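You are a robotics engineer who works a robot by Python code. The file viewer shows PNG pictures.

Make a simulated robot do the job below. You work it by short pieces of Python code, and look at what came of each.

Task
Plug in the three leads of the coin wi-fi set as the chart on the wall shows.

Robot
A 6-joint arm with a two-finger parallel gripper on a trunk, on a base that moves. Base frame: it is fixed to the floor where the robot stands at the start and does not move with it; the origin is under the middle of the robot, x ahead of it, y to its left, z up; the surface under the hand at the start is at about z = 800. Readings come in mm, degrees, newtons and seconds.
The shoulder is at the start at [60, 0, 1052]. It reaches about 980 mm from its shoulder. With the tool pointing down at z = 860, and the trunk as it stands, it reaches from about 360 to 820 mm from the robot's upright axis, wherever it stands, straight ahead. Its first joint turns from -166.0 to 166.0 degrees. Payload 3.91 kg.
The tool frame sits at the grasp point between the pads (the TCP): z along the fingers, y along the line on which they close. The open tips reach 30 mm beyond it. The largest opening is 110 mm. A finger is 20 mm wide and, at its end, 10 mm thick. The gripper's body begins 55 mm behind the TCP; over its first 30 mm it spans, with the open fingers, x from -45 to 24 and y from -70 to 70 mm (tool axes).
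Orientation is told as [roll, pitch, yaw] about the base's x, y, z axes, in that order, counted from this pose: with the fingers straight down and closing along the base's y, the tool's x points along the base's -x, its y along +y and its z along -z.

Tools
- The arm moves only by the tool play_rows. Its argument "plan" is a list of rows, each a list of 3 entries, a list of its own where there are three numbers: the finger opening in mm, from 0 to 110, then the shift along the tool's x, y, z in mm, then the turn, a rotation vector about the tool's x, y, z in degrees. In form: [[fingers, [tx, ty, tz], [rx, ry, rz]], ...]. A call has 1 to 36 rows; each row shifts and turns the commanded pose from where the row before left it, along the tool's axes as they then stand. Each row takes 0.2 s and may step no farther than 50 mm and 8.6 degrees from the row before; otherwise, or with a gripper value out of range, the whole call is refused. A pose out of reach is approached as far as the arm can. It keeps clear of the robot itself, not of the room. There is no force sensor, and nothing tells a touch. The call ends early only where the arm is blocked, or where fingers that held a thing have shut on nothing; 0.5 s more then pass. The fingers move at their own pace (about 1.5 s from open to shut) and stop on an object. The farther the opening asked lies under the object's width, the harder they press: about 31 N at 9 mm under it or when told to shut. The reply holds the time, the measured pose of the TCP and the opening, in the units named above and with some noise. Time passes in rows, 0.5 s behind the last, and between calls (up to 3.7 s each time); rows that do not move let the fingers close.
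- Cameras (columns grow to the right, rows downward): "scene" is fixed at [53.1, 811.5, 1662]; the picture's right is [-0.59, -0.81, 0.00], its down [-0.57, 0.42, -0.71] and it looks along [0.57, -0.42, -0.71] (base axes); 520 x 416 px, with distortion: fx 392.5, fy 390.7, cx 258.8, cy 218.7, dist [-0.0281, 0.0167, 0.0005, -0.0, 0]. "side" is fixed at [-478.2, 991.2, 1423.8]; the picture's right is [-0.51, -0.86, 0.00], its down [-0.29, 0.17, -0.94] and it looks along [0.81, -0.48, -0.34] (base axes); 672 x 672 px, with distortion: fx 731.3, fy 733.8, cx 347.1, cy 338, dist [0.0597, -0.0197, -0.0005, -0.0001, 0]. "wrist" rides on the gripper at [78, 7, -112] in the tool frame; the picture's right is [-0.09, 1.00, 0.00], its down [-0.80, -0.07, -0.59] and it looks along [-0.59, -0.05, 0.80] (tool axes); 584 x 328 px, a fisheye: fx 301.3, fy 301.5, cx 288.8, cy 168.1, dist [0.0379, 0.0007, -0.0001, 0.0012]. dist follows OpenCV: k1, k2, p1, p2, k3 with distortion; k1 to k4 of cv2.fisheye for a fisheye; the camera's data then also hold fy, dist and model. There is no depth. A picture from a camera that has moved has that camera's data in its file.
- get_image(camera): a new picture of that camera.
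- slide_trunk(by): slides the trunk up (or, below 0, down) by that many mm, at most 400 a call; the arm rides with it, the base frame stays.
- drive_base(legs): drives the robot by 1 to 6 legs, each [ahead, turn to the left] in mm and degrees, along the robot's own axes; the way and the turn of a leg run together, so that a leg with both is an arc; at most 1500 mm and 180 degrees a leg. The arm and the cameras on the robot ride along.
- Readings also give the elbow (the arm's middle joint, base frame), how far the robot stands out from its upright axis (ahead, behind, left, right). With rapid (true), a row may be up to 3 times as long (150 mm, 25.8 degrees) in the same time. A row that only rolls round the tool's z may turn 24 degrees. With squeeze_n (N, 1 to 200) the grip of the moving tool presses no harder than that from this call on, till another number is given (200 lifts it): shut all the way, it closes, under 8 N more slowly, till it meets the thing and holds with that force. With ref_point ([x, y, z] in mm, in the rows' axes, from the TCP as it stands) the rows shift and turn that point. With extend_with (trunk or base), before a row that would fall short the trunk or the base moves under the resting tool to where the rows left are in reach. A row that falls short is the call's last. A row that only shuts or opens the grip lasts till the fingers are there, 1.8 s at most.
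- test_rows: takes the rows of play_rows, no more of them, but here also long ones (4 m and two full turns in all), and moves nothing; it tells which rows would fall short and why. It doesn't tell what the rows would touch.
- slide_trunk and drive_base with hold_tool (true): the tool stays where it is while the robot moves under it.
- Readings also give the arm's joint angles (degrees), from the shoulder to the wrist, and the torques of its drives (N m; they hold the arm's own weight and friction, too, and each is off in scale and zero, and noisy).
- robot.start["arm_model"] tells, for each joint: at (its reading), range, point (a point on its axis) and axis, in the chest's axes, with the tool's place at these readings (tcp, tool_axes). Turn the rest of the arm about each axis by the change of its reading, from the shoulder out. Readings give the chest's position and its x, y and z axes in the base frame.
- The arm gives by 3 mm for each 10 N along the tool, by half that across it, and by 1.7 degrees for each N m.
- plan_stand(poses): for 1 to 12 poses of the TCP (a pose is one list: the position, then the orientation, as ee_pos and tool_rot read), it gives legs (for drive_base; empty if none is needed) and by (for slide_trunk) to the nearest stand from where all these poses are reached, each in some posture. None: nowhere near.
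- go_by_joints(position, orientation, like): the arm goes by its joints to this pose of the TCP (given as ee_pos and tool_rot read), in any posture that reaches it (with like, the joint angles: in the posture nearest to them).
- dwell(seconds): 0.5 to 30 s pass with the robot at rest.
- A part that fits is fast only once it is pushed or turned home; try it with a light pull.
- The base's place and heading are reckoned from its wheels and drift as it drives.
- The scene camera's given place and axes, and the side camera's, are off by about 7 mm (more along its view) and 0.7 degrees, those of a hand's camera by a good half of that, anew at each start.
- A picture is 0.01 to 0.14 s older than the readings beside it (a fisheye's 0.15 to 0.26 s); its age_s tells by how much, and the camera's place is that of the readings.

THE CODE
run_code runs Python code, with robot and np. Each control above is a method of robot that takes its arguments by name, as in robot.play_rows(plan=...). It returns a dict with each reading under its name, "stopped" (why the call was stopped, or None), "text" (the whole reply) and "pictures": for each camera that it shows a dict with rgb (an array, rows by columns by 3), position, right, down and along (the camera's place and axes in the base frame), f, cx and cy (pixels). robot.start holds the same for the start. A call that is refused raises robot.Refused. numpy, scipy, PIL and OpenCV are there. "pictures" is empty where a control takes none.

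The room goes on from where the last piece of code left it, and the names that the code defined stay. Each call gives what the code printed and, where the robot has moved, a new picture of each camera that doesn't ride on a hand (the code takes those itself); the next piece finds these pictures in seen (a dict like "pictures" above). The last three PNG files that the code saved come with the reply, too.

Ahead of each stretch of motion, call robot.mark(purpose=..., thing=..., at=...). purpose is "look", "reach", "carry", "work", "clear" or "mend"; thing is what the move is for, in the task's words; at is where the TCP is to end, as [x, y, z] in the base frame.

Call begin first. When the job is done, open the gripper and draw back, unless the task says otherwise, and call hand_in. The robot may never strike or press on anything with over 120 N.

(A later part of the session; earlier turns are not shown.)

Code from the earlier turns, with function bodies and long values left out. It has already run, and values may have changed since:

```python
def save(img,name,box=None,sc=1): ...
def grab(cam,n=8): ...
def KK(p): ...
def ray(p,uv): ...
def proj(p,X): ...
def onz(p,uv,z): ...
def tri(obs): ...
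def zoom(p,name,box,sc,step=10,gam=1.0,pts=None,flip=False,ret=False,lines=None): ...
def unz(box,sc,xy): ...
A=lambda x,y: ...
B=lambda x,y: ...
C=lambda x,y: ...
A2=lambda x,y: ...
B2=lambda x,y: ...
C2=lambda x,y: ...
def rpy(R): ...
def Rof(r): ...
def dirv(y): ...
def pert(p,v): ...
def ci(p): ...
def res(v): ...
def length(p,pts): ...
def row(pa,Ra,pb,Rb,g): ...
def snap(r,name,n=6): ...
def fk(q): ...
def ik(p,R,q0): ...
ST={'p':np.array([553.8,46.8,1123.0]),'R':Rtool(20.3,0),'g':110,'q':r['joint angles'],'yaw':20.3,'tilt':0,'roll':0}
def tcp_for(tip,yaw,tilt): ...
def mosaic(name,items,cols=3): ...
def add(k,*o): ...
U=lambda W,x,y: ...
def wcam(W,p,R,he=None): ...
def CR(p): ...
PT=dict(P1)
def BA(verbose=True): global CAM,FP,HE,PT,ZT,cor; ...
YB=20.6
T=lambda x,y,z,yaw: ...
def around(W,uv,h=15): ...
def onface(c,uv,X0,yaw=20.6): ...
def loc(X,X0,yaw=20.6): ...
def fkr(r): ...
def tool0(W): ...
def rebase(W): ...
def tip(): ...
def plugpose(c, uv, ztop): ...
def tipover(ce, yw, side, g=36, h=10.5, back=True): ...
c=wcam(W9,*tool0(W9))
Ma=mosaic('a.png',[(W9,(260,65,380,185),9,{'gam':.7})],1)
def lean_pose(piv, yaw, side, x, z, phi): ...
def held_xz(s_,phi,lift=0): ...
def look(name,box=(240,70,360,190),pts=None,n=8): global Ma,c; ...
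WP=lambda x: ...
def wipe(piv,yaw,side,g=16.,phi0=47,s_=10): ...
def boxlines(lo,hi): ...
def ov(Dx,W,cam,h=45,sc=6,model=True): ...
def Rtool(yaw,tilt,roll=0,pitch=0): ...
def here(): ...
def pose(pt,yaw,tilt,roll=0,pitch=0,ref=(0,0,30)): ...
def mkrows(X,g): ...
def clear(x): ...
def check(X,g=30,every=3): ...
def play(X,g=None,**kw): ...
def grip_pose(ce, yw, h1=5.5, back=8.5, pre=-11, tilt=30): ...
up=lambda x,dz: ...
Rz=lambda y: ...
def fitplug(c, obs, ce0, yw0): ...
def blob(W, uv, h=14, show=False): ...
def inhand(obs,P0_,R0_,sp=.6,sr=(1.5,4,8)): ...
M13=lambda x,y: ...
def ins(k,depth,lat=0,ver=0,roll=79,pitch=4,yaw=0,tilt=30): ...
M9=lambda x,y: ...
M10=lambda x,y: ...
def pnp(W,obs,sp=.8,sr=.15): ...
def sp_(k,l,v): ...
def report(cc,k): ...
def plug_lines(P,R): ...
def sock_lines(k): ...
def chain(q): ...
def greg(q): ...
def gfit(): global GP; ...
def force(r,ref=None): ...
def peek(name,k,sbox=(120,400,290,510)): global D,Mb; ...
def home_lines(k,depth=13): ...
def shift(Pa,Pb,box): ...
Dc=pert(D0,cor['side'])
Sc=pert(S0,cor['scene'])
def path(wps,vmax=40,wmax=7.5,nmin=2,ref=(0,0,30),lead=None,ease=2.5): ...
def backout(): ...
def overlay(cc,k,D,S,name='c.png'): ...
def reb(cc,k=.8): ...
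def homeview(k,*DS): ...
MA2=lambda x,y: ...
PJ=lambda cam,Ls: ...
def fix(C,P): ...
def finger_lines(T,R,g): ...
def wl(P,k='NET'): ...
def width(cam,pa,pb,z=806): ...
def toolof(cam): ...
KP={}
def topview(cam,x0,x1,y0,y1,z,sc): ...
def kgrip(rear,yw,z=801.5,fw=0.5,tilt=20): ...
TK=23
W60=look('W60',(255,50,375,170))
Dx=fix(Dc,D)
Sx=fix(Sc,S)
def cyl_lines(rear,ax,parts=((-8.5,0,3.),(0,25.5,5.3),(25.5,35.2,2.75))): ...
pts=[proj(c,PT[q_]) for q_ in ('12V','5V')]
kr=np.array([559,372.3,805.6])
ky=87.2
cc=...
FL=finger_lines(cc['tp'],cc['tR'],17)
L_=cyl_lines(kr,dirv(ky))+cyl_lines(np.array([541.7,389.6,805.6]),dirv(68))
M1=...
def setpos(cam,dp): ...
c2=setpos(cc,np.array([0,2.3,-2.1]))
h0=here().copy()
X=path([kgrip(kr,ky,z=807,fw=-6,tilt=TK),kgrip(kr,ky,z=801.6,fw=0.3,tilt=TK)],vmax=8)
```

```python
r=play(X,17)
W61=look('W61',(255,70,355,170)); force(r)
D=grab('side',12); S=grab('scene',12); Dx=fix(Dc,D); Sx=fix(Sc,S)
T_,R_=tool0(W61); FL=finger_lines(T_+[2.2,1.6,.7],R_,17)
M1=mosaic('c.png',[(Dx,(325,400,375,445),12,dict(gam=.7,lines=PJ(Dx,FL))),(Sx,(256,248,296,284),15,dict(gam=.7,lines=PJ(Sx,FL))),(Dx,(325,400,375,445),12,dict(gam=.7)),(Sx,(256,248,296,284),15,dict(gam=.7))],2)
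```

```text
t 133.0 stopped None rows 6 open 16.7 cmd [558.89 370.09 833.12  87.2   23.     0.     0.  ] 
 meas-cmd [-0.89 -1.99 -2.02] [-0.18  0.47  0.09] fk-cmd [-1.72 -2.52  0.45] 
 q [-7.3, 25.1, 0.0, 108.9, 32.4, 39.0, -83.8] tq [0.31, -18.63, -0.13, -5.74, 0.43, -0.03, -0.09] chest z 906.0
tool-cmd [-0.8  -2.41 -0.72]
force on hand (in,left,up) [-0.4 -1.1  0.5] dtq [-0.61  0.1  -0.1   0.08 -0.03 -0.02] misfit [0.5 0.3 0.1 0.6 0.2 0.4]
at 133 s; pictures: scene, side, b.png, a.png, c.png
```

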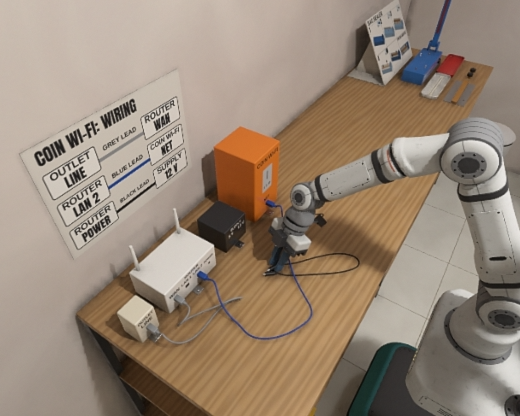

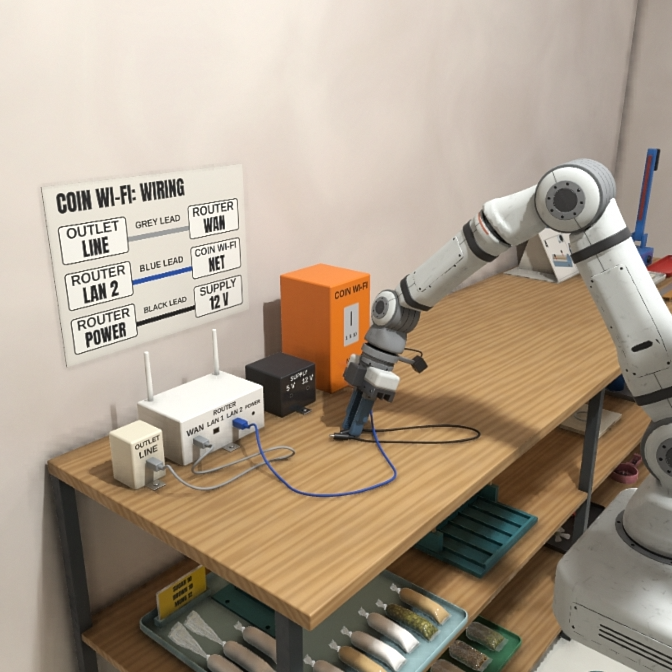

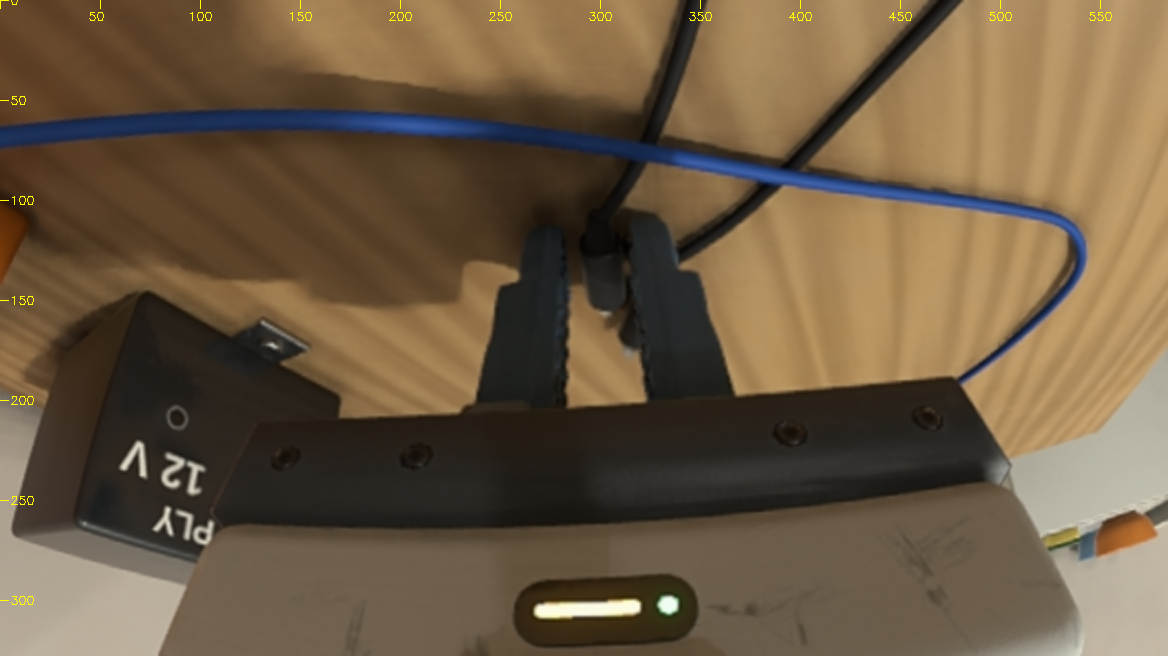

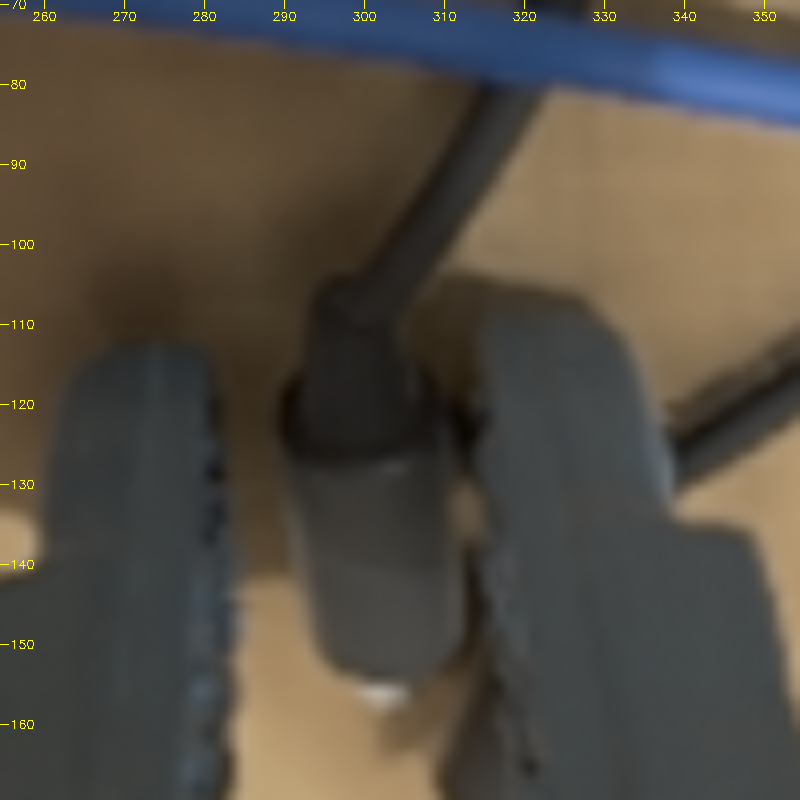

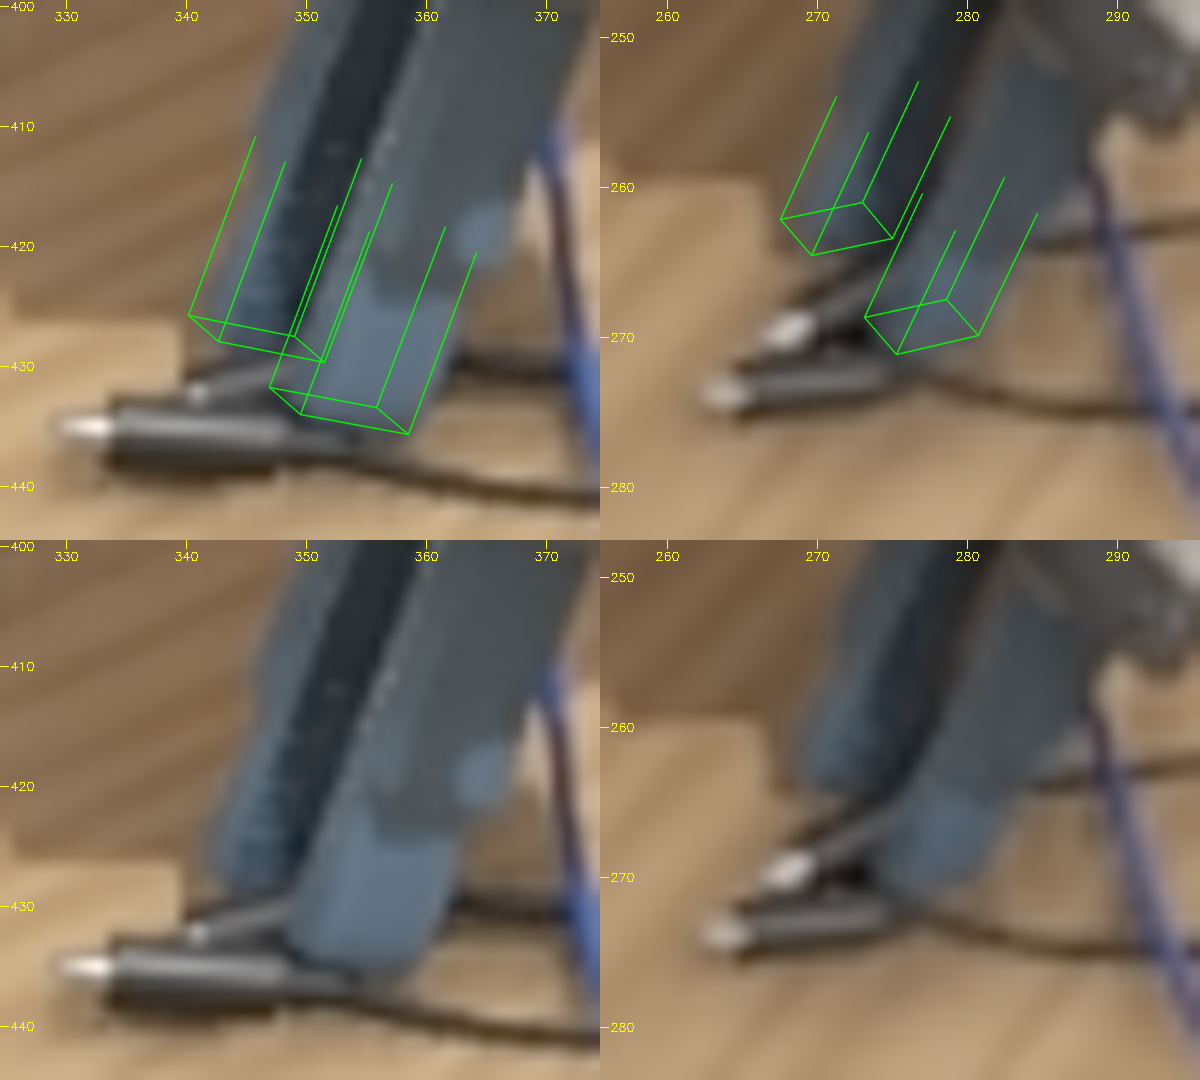

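```python
for z_ in (805,805.6):
    a_=onz(c,np.array([299.6,120.5]),z_); b_=onz(c,np.array([303.3,155.3]),z_+5.3); print(a_,b_,np.linalg.norm((b_-a_)[:2]),np.degrees(np.arctan2(*(b_-a_)[[1,0]])),width(c,np.array([289.5,121.2]),np.array([309.6,120]),z_))
print('low corner',T_+R_@[10,0,30], proj(c,T_+R_@[10,8.5,30]), proj(c,T_+R_@[10,-8.5,30]))
print(proj(c,PT['12V']))
```

```text
[557.41  373.654 805.   ] [558.328 400.427 810.3  ] 26.78842330688314 88.03406023659235 (array([557.4, 373.7, 805. ]), np.float64(164.0), np.float64(10.89))
[557.364 372.923 805.6  ] [558.275 399.494 810.9  ] 26.58617035236324 88.03639581277885 (array([557.4, 373. , 805.6]), np.float64(163.1), np.float64(10.83))
low corner [558.    370.079 800.869] [313.081 109.435] [281.703 111.842]
[ 86.616 208.299]
at 133 s; pictures: none, as the robot has not moved
```

```python
x1=here().copy(); x1[:3]+=np.array([-0.4,3.2,0.0]); x1[3]=87.8
r=play(np.array([x1,x1]),[17,0],squeeze_n=24)
W62=look('W62',(255,70,355,170)); force(r)
D=grab('side',12); S=grab('scene',12); Dx=fix(Dc,D); Sx=fix(Sc,S)
T_,R_=tool0(W62); FL=finger_lines(T_,R_,10)
M1=mosaic('c.png',[(Dx,(320,400,370,445),12,dict(gam=.7,lines=PJ(Dx,FL))),(Sx,(254,248,294,284),15,dict(gam=.7,lines=PJ(Sx,FL))),(Dx,(320,400,370,445),12,dict(gam=.7)),(Sx,(254,248,294,284),15,dict(gam=.7))],2)
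```

```text
t 134.1 stopped None rows 2 open 10.8 cmd [558.49 373.29 833.12  87.8   23.     0.     0.  ] 
 meas-cmd [-1.69 -2.59 -0.72] [-0.18  0.47 -0.11] fk-cmd [-1.82 -2.59  1.14] 
 q [-7.6, 25.2, 0.0, 108.6, 32.3, 39.2, -83.9] tq [0.81, -18.17, -0.14, -5.87, 0.4, -0.09, -0.08] chest z 906.0
tool-cmd [-1.8  -2.46 -0.05]
force on hand (in,left,up) [-0.7 -0.5  0.8] dtq [-0.11  0.61 -0.22  0.05 -0.09 -0.01] misfit [-0.3 -0.7  0.7 -0.1 -0.4  0.4]
at 134 s; pictures: scene, side, b.png, a.png, c.png
```

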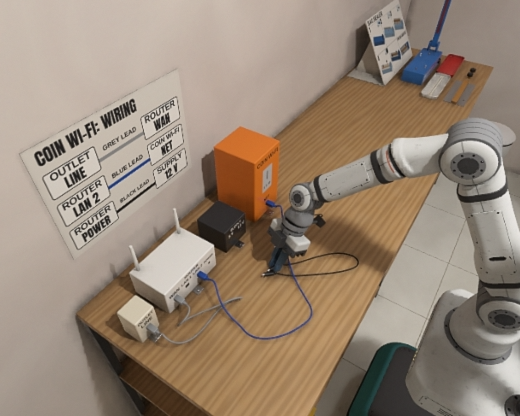

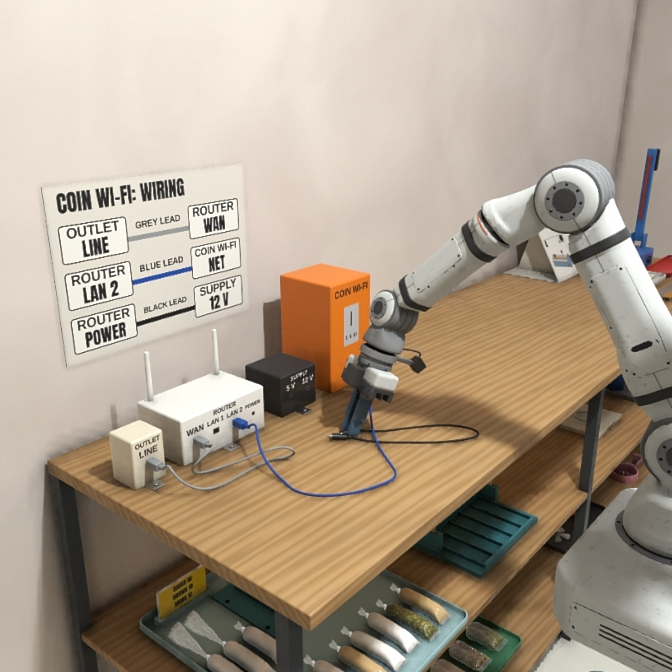

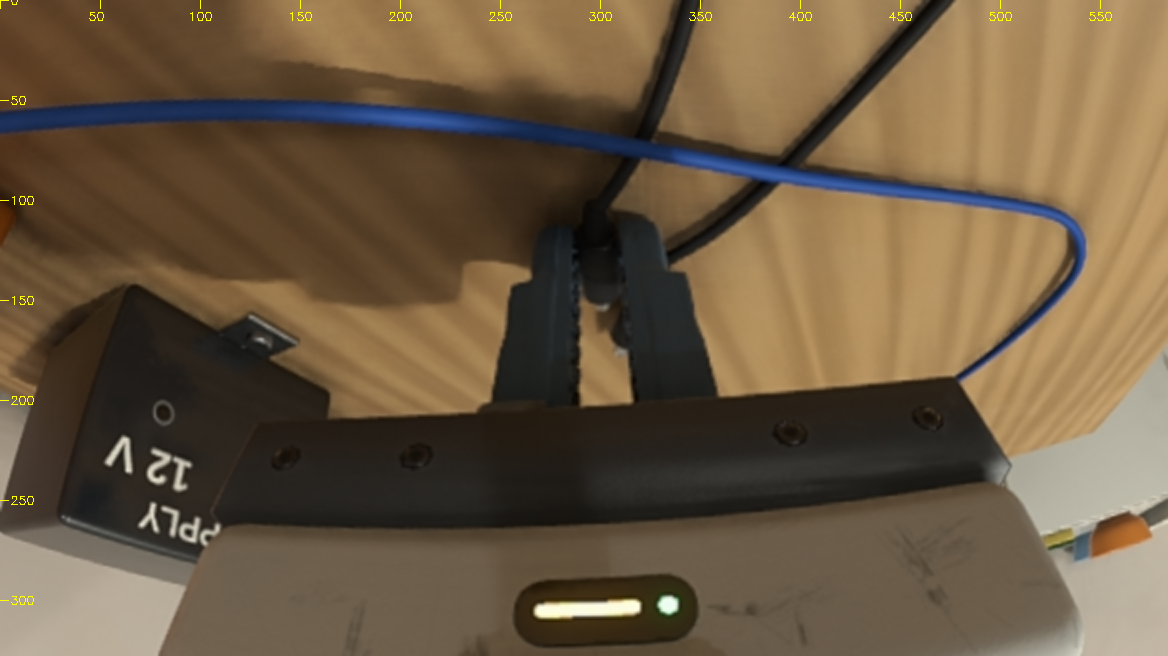

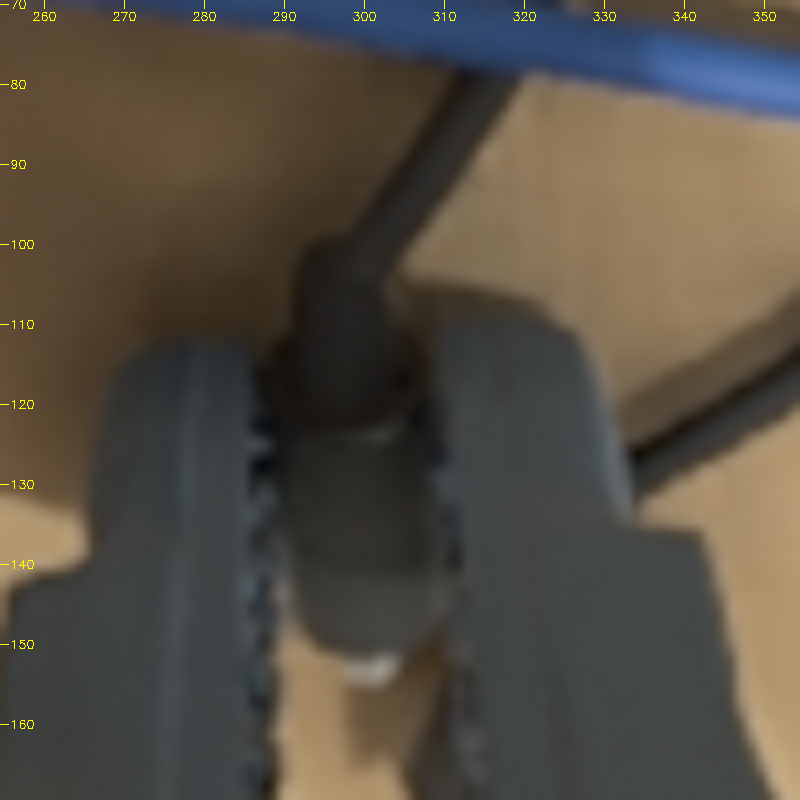

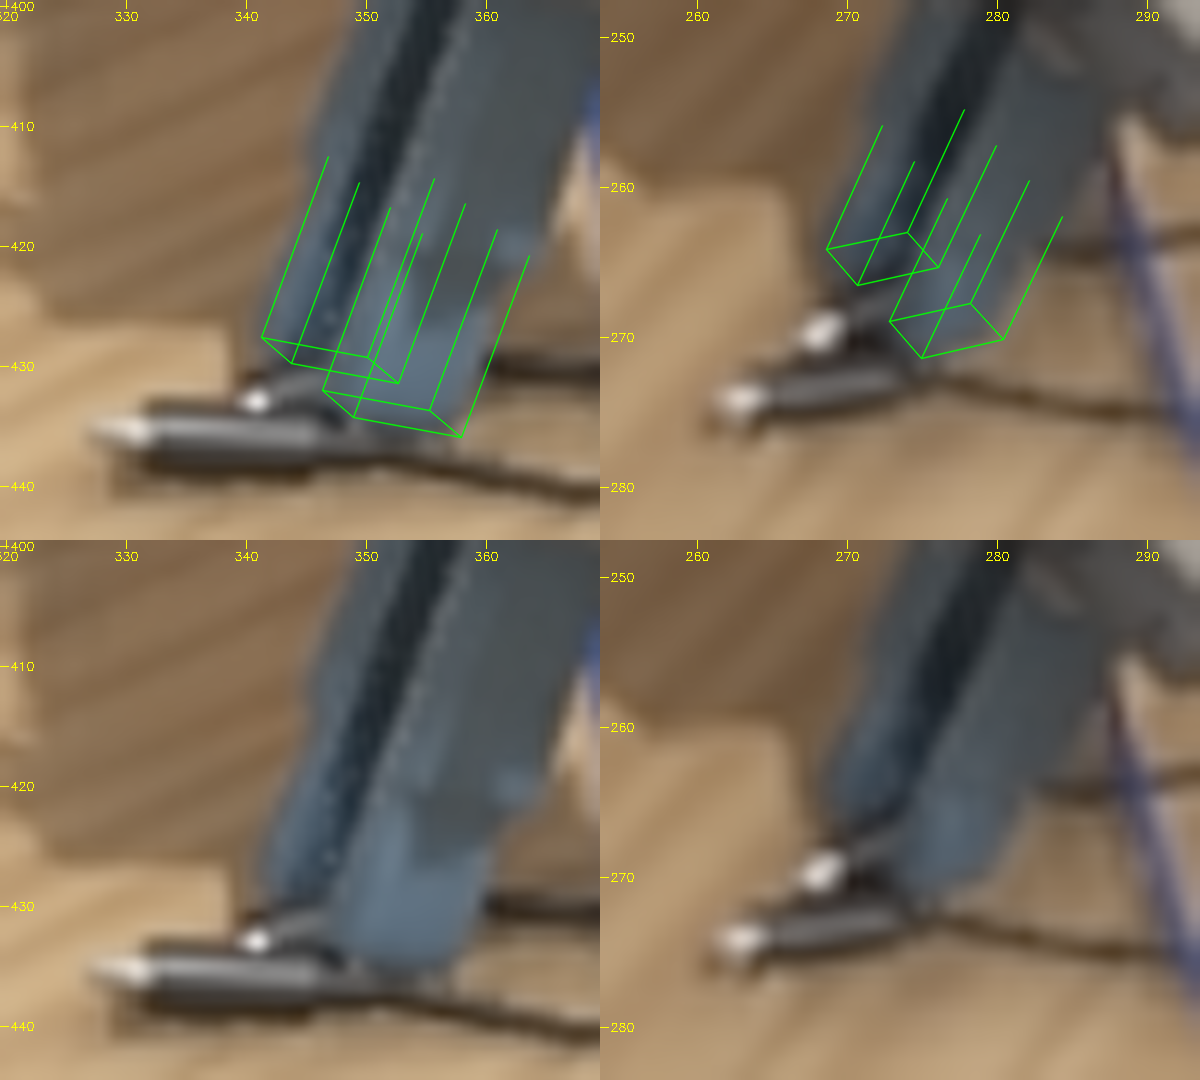

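```python
a_=onz(c,np.array([297.9,116.6]),805.6); b_=onz(c,np.array([300.6,151.8]),811.0); b_[2]=805.6
ax_=(b_-a_)/np.linalg.norm(b_-a_); print(a_,b_,np.linalg.norm(b_-a_))
KR=R_.T@(a_-T_); KA=R_.T@ax_; NP=KR+35.9*KA; print(KR,KA,NP)
PR=np.array([KA,[0,1,0],np.cross(KA,[0,1,0])]).T; PL=KR+13*KA
reb(c,.8)
k='12V'
E=ins(k,-20,0,3,0,0,tilt=TK)
t0_=tip(); tE=E[:3]+Rtool(*E[3:])@[0,0,30]; print(t0_,tE)
X=path([pose(t0_+[3,0,15],86,TK,0,0),pose([590,383,836],64,TK,0,0),pose([635,372,843],30,TK,0,0),E],vmax=22,ease=3)
print(len(X)); print(X.round(1))
robot.mark(purpose='carry',thing='black lead plug to SUPPLY 12 V',at=[float(v) for v in ins(k,-4,0,0,0,0,tilt=TK)[:3]])
r=play(X,0)
W63=look('W63',(265,90,335,190),pts=None); force(r); report(c,k)
D=grab('side',16); S=grab('scene',16); Dx=fix(Dc,D); Sx=fix(Sc,S)
KPARTS=((-8.5,0,3.2),(0,26.3,5.45),(26.3,35.9,2.75))
def kview(cam,k,name='c.png'):
    T_,R_=cam['tp'],cam['tR']
    L=finger_lines(T_,R_,10.8)+cyl_lines(T_+R_@KR,R_@KA,KPARTS)+cyl_lines(PT[k],dirv(YB),((0,0,3.4),))
    u=proj(Dx,PT[k]).round().astype(int); v=proj(Sx,PT[k]).round().astype(int)
    bd=(u[0]-6,u[1]-12,u[0]+31,u[1]+18); bs=(v[0]-6,v[1]-9,v[0]+24,v[1]+15)
    return mosaic(name,[(Dx,bd,16,dict(gam=.55,lines=PJ(Dx,L))),(Sx,bs,20,dict(gam=.55,lines=PJ(Sx,L))),(Dx,bd,16,dict(gam=.55)),(Sx,bs,20,dict(gam=.55))],2)
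M1=kview(c,k)
```

```text
[556.549 373.489 805.6  ] [557.914 399.448 805.6  ] 25.99562783223145
[ 8.2    0.082 26.358] [-0.922 -0.013  0.387] [-24.893  -0.37   40.267]
[557.414 382.958 805.361] [660.777 375.588 841.609]
13
[[557.2 371.2 837.   87.7  23.    0.    0. ]
 [559.9 371.3 848.7  85.8  23.    0.    0. ]
 [568.  371.5 856.4  78.8  23.    0.    0. ]
 [575.8 371.8 860.4  71.9  23.    0.    0. ]
 [583.7 372.4 863.3  65.   23.    0.    0. ]
 [591.2 372.1 865.5  58.1  23.    0.    0. ]
 [598.2 370.5 867.3  51.2  23.    0.    0. ]
 [605.5 368.5 868.8  44.2  23.    0.    0. ]
 [613.6 366.7 870.   37.3  23.    0.    0. ]
 [624.1 366.1 870.6  30.4  23.    0.    0. ]
 [637.  368.1 870.3  24.6  23.    0.    0. ]
 [646.6 370.5 869.6  21.5  23.    0.    0. ]
 [649.8 371.5 869.2  20.6  23.    0.    0. ]]
t 137.2 stopped None rows 13 open 10.8 cmd [649.8  371.46 869.22  20.6   23.     0.     0.  ] 
 meas-cmd [-0.7   1.44 -0.92] [ 0.07  0.35 -0.02] fk-cmd [-1.44  0.36  1.54] 
 q [-11.5, 27.4, 0.0, 98.1, -7.7, 32.4, 16.8] tq [0.89, -20.54, -0.13, -6.86, -0.08, -0.38, -0.04] chest z 906.0
tool-cmd [-1.09  0.84  0.11]
force on hand (in,left,up) [ 0.   0.2 -0.5] dtq [-0.03 -0.19 -0.4  -0.1  -0.02  0.03] misfit [ 0.6 -0.5  0.7  1.1 -0.4 -0.5]
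nose [-20.85   1.28   2.93] cmd [-20.   0.   3.] ang [ 0.1  0.1 -0.3] low 109.8
at 137 s; pictures: scene, side, b.png, a.png, c.png
```

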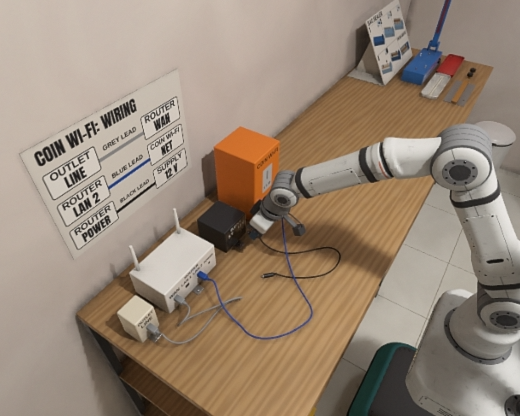

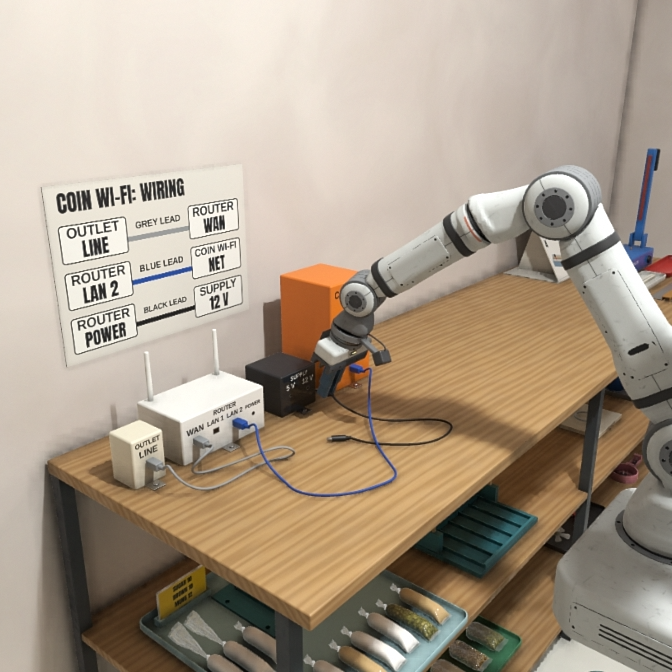

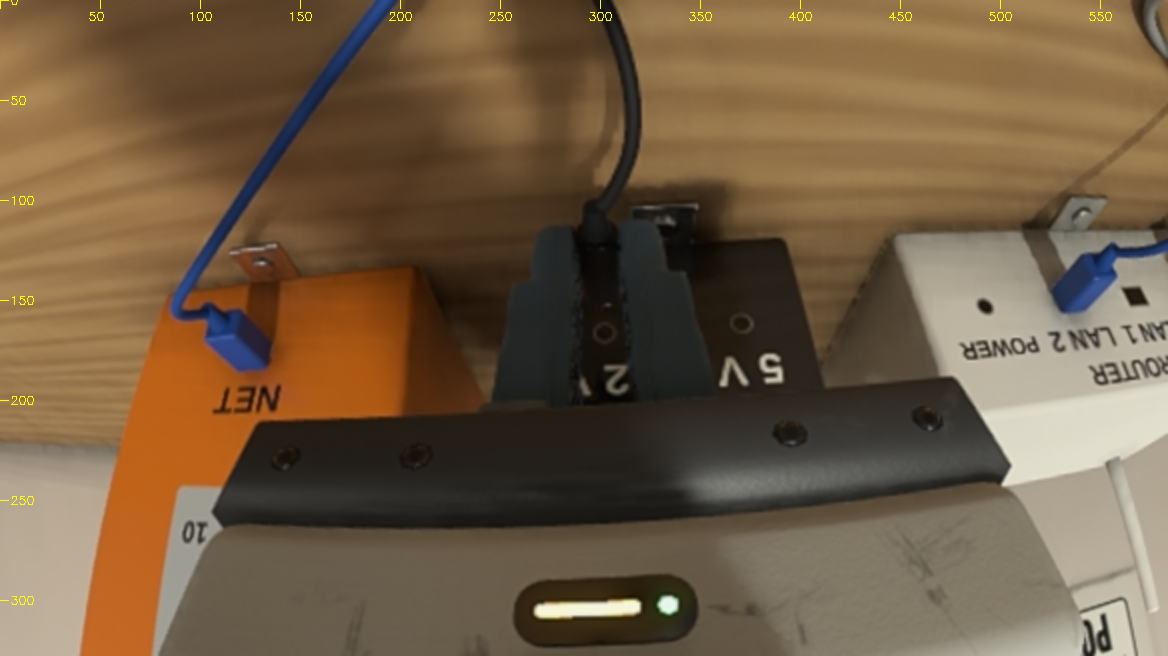

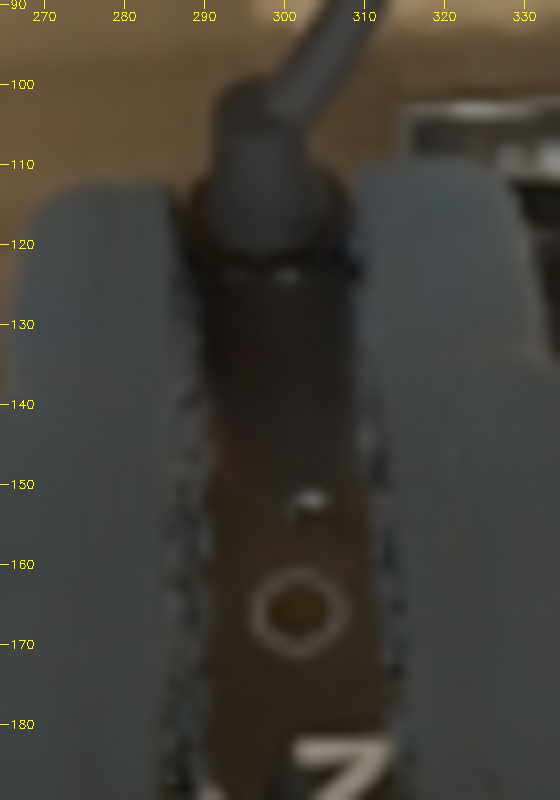

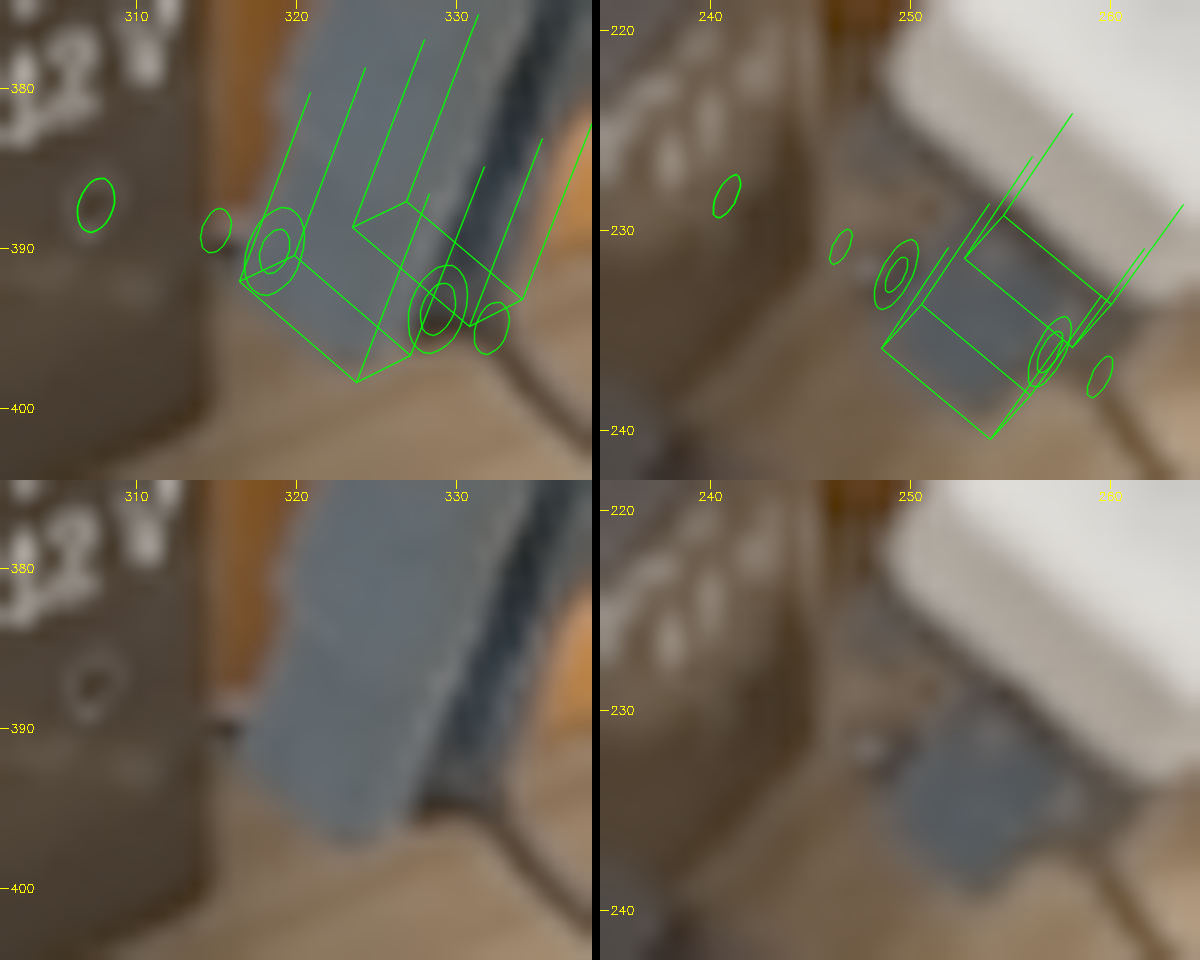

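```python
c63=c
def sockzoom(cam,ks,name='a.png',extra=()):
    its=[]
    for q_ in ks:
        uv=proj(cam,PT[q_]); u=uv.round().astype(int); u[0]=np.clip(u[0],12,571)
        its.append((cam,(u[0]-12,u[1]-12,u[0]+12,u[1]+12),16,dict(gam=.5 if q_ in('12V','5V') else 1,pts=[uv])))
    return mosaic(name,its+list(extra),3)
L_=cyl_lines(c['tp']+c['tR']@KR,c['tR']@KA,KPARTS)
c62=wcam(W62,*tool0(W62))
M2=sockzoom(c,['12V','5V','POWER','LAN1'],extra=[(c,(289,136,313,160),16,dict(gam=.4,lines=PJ(c,L_))),(c62,(289,136,313,160),16,dict(gam=.6,lines=PJ(c,L_)))])
```

```text
at 137 s; pictures: a.png
```

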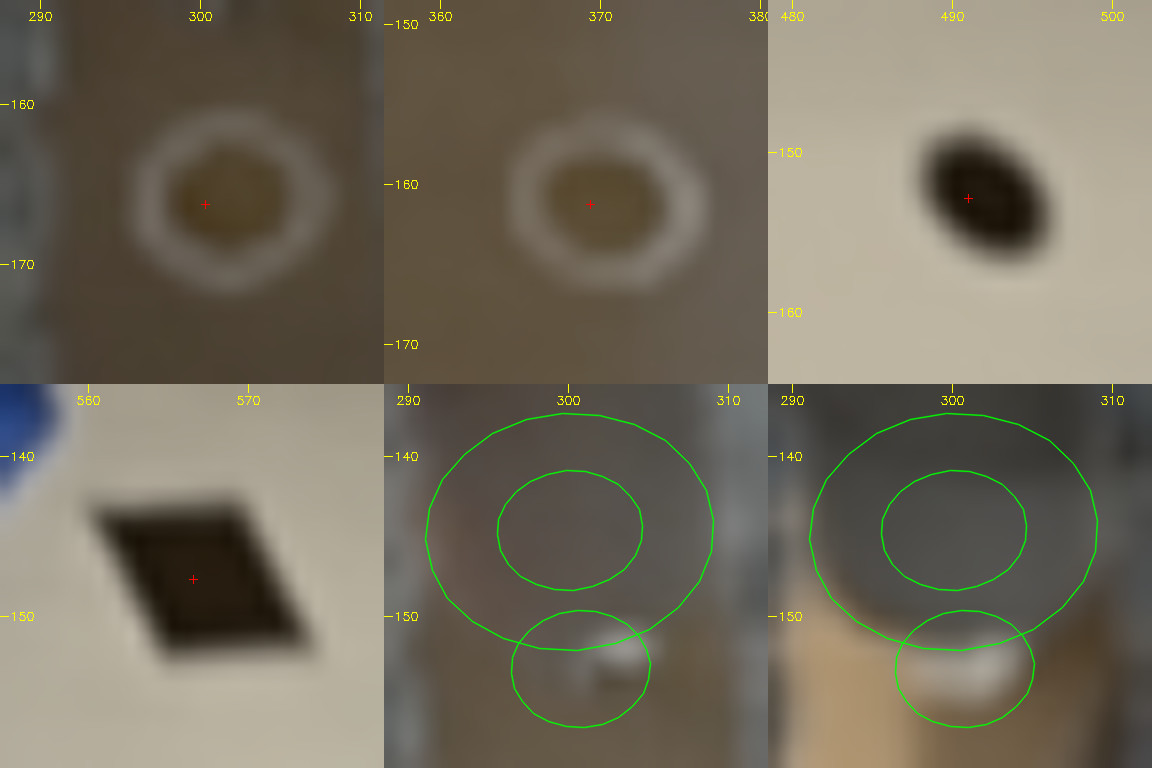

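```python
cc=pnp(W63,[(PT['12V'],M2(229,200)[1],.1),(PT['5V'],M2(607,203)[1],.2),(PT['POWER'],M2(985,197)[1],.3),(PT['LAN1'],M2(202,578)[1],.4)])
report(cc,k)
reb(cc,.85)
X=path([ins(k,-11,0,1.2,0,0,tilt=TK),ins(k,-4.5,0,0,0,0,tilt=TK)],vmax=7,ref=NP)
r=play(X,0)
W64=look('W64',(265,90,335,190),pts=None); force(r); report(c,k)
D=grab('side',16); S=grab('scene',16); Dx=fix(Dc,D); Sx=fix(Sc,S)
M1=kview(c,k)
L_=cyl_lines(c['tp']+c['tR']@KR,c['tR']@KA,KPARTS)
M2=sockzoom(c,['12V','5V','POWER','LAN1'],extra=[(c,(289,140,313,164),16,dict(gam=.4,lines=PJ(c,L_)))])
```

```text
pnp [ 0.03 -0.98  0.26 -0.05 -0.02 -0.05] [-0.5  0.2  1.1 -0.4 -0.7 -0.1  0.2  0.2]
nose [-21.16   0.29   3.19] cmd [-20.   0.   3.] ang [ 0.1  0.1 -0.3] low 110.1
t 138.5 stopped None rows 5 open 10.8 cmd [664.31 376.92 866.22  20.6   23.     0.     0.  ] 
 meas-cmd [ 2.59  0.48 -1.62] [-0.02  0.31  0.04] fk-cmd [ 1.01 -0.36  0.28] 
 q [-11.0, 29.8, 0.0, 94.8, -7.2, 33.2, 15.8] tq [1.1, -21.44, -0.14, -6.94, 0.02, -0.38, -0.05] chest z 906.0
tool-cmd [ 2.16  0.32 -1.3 ]
force on hand (in,left,up) [ 0.   0.2 -0.5] dtq [ 0.18 -0.22 -0.41 -0.   -0.01  0.02] misfit [-0.1 -0.4  0.8 -0.4 -0.4 -0.2]
nose [-2.49 -0.34 -1.47] cmd [-4.5 -0.   0. ] ang [ 0.1  0.1 -0.2] low 105.4
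at 139 s; pictures: scene, side, b.png, c.png, a.png
```

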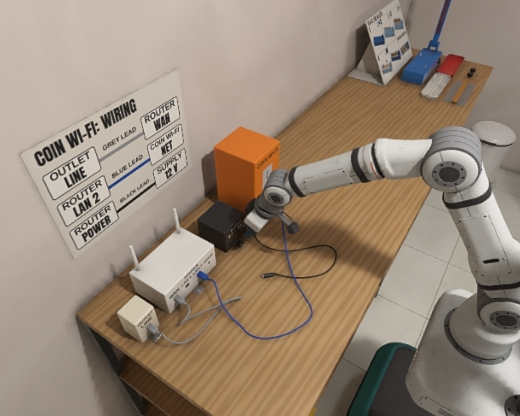

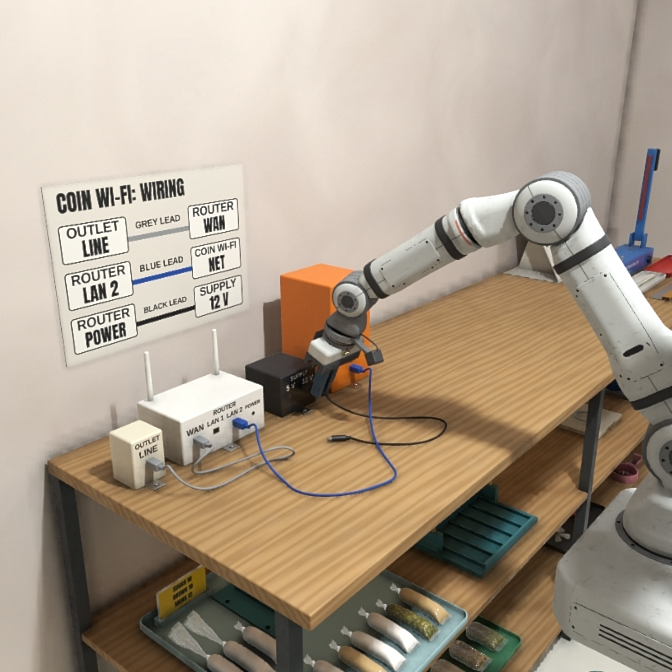

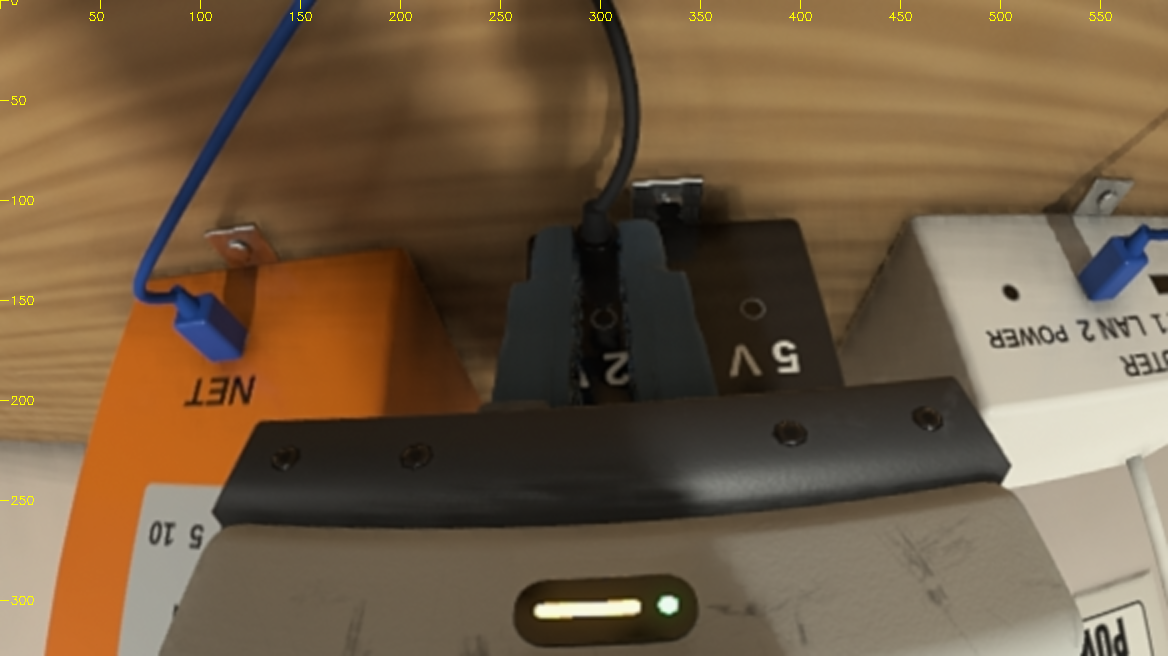

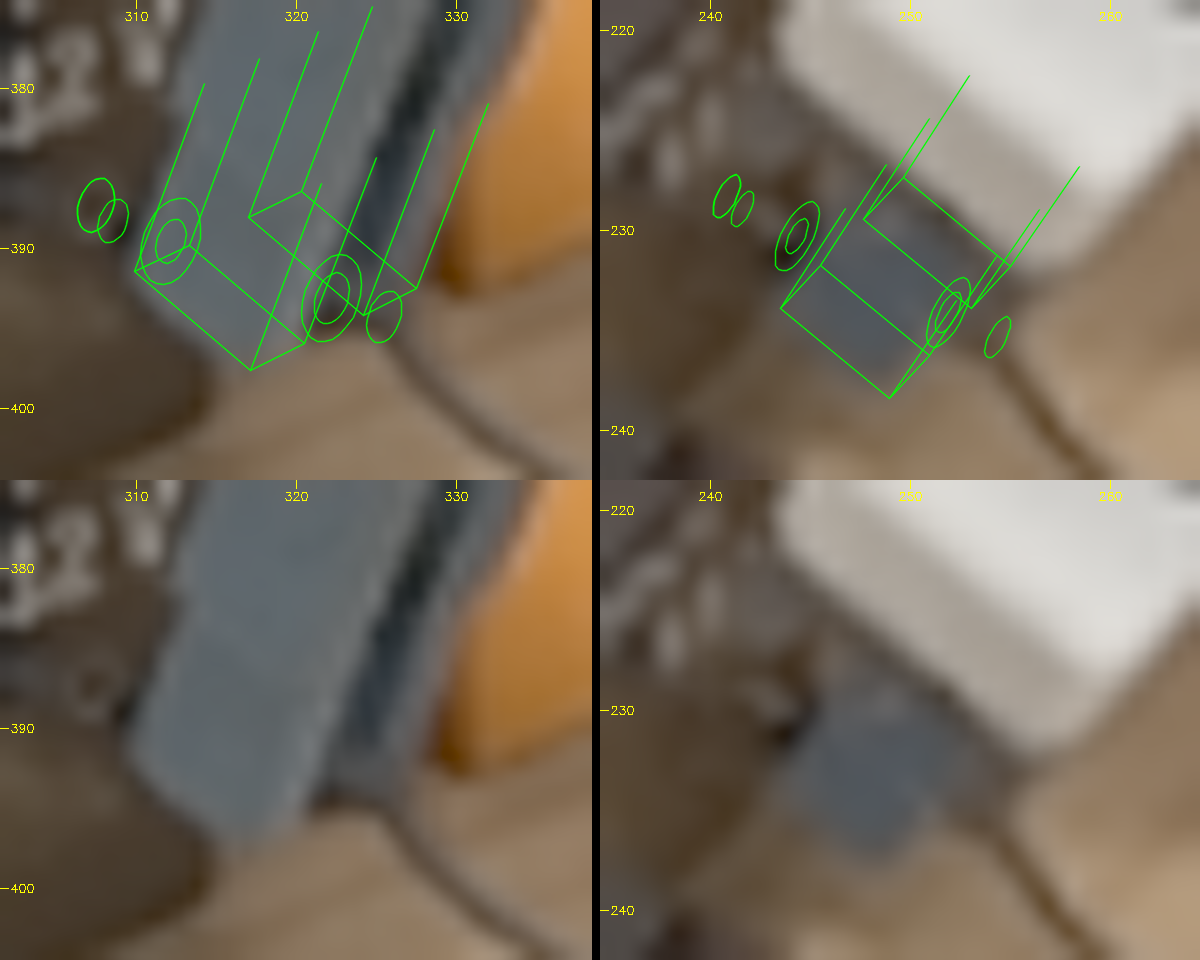

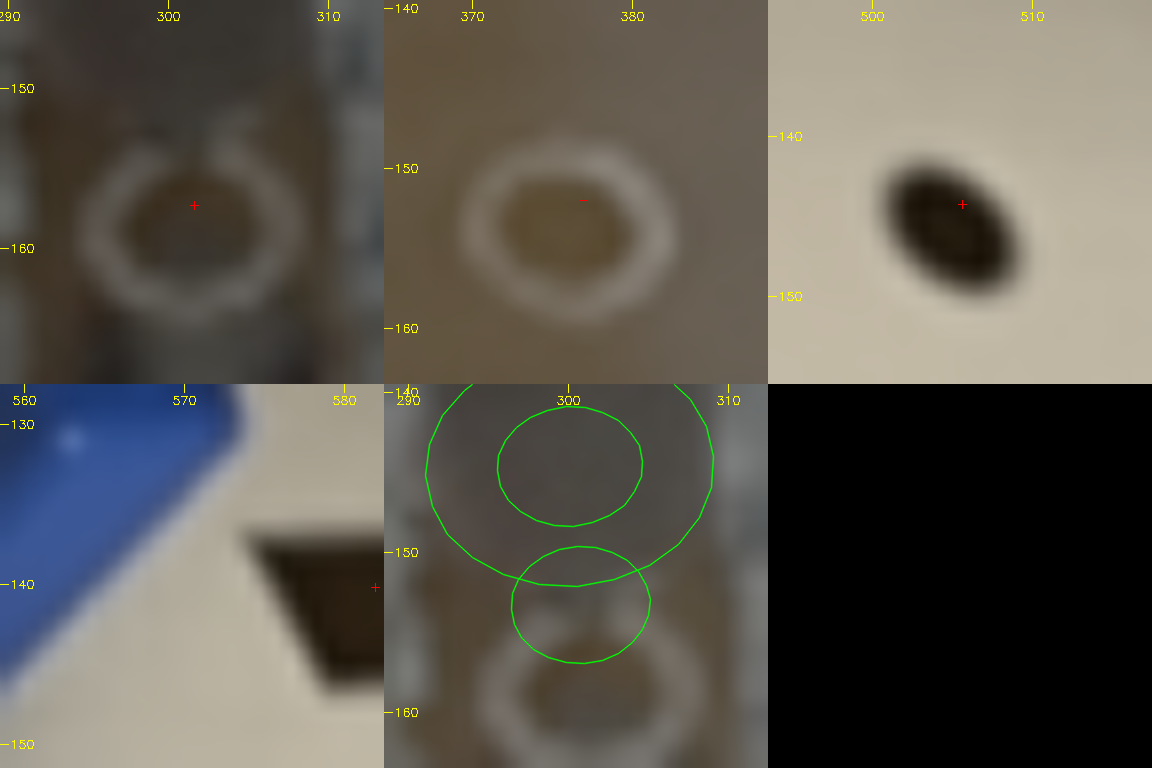

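```python
cc=pnp(W64,[(PT['12V'],M2(190,228)[1],.1),(PT['5V'],M2(568,230)[1]+[.2,0],.2),(PT['POWER'],M2(950,228)[1]+[-.2,0],.2)])
report(cc,k)
M1=kview(cc,k)
print(W64.get('age_s'))
```

```text
pnp [-1.25 -0.22 -0.3  -0.04  0.01  0.06] [-0.3  0.4  0.6 -1.4  0.   0.3]
nose [-3.75 -0.09 -1.79] cmd [-4.5 -0.   0. ] ang [ 0.1  0.1 -0.2] low 105.1
0.228
at 139 s; pictures: c.png
```

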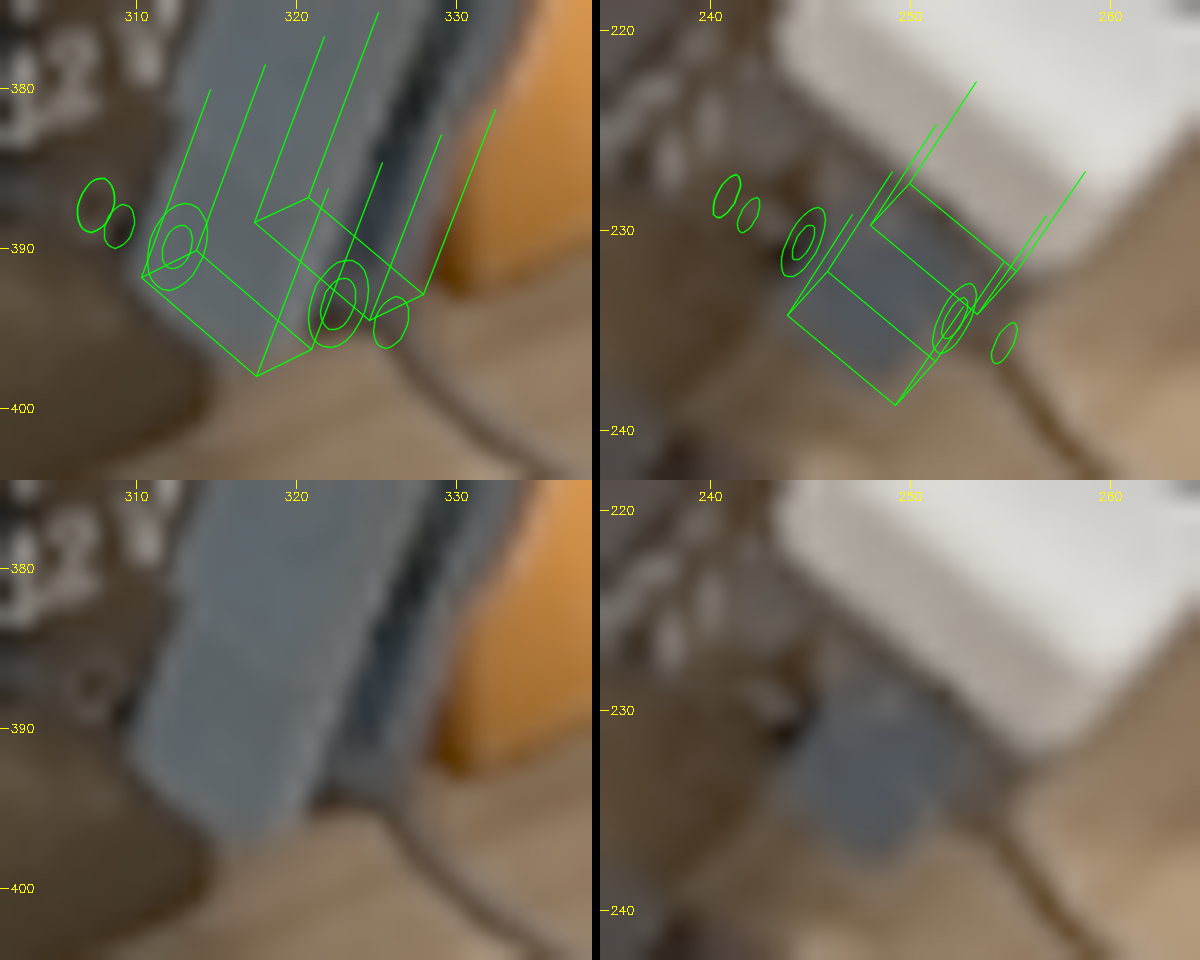

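```python
reb(cc,.8)
X=np.array([ins(k,d,0,v,0,0,tilt=TK) for d,v in [(-3.4,-.3),(-2,0),(0,0),(2,0),(4.5,0)]])
robot.mark(purpose='work',thing='black lead plug into SUPPLY 12 V',at=[float(v) for v in ins(k,9.6,0,0,0,0,tilt=TK)[:3]])
r=play(X,0,squeeze_n=30)
def kpeek(name,k,ks):
    global D,S,Dx,Sx,M1,M2
    W=look(name,(265,90,335,190),pts=None); force(r); report(c,k)
    D=grab('side',16); S=grab('scene',16); Dx=fix(Dc,D); Sx=fix(Sc,S)
    M1=kview(c,k)
    L_=cyl_lines(c['tp']+c['tR']@KR,c['tR']@KA,KPARTS)
    M2=sockzoom(c,ks,extra=[(c,(289,138,313,162),16,dict(gam=.45,lines=PJ(c,L_))),(c,(286,100,310,124),16,dict(gam=.45,lines=PJ(c,L_)))])
    return W
W65=kpeek('W65',k,['12V','5V','POWER'])
```

```text
t 139.8 stopped None rows 5 open 10.8 cmd [672.74 380.08 866.22  20.6   23.     0.     0.  ] 
 meas-cmd [-0.34 -0.18  1.28] [-0.18  0.47 -0.  ] fk-cmd [-0.97 -1.13  1.49] 
 q [-10.9, 30.7, 0.0, 93.0, -7.1, 34.3, 15.6] tq [0.69, -20.83, -0.77, -8.07, 0.1, -1.1, -0.13] chest z 906.0
tool-cmd [-0.79 -0.84  0.81]
force on hand (in,left,up) [-4.  -1.1  1.1] dtq [-0.23  0.74 -1.49  0.08 -0.74 -0.06] misfit [-0.5 -0.7  1.5 -1.  -0.7  0.7]
nose [ 3.25 -0.49  0.51] cmd [4.5 0.  0. ] ang [-0.   0.2 -0.3] low 107.7
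at 140 s; pictures: scene, side, b.png, c.png, a.png
```

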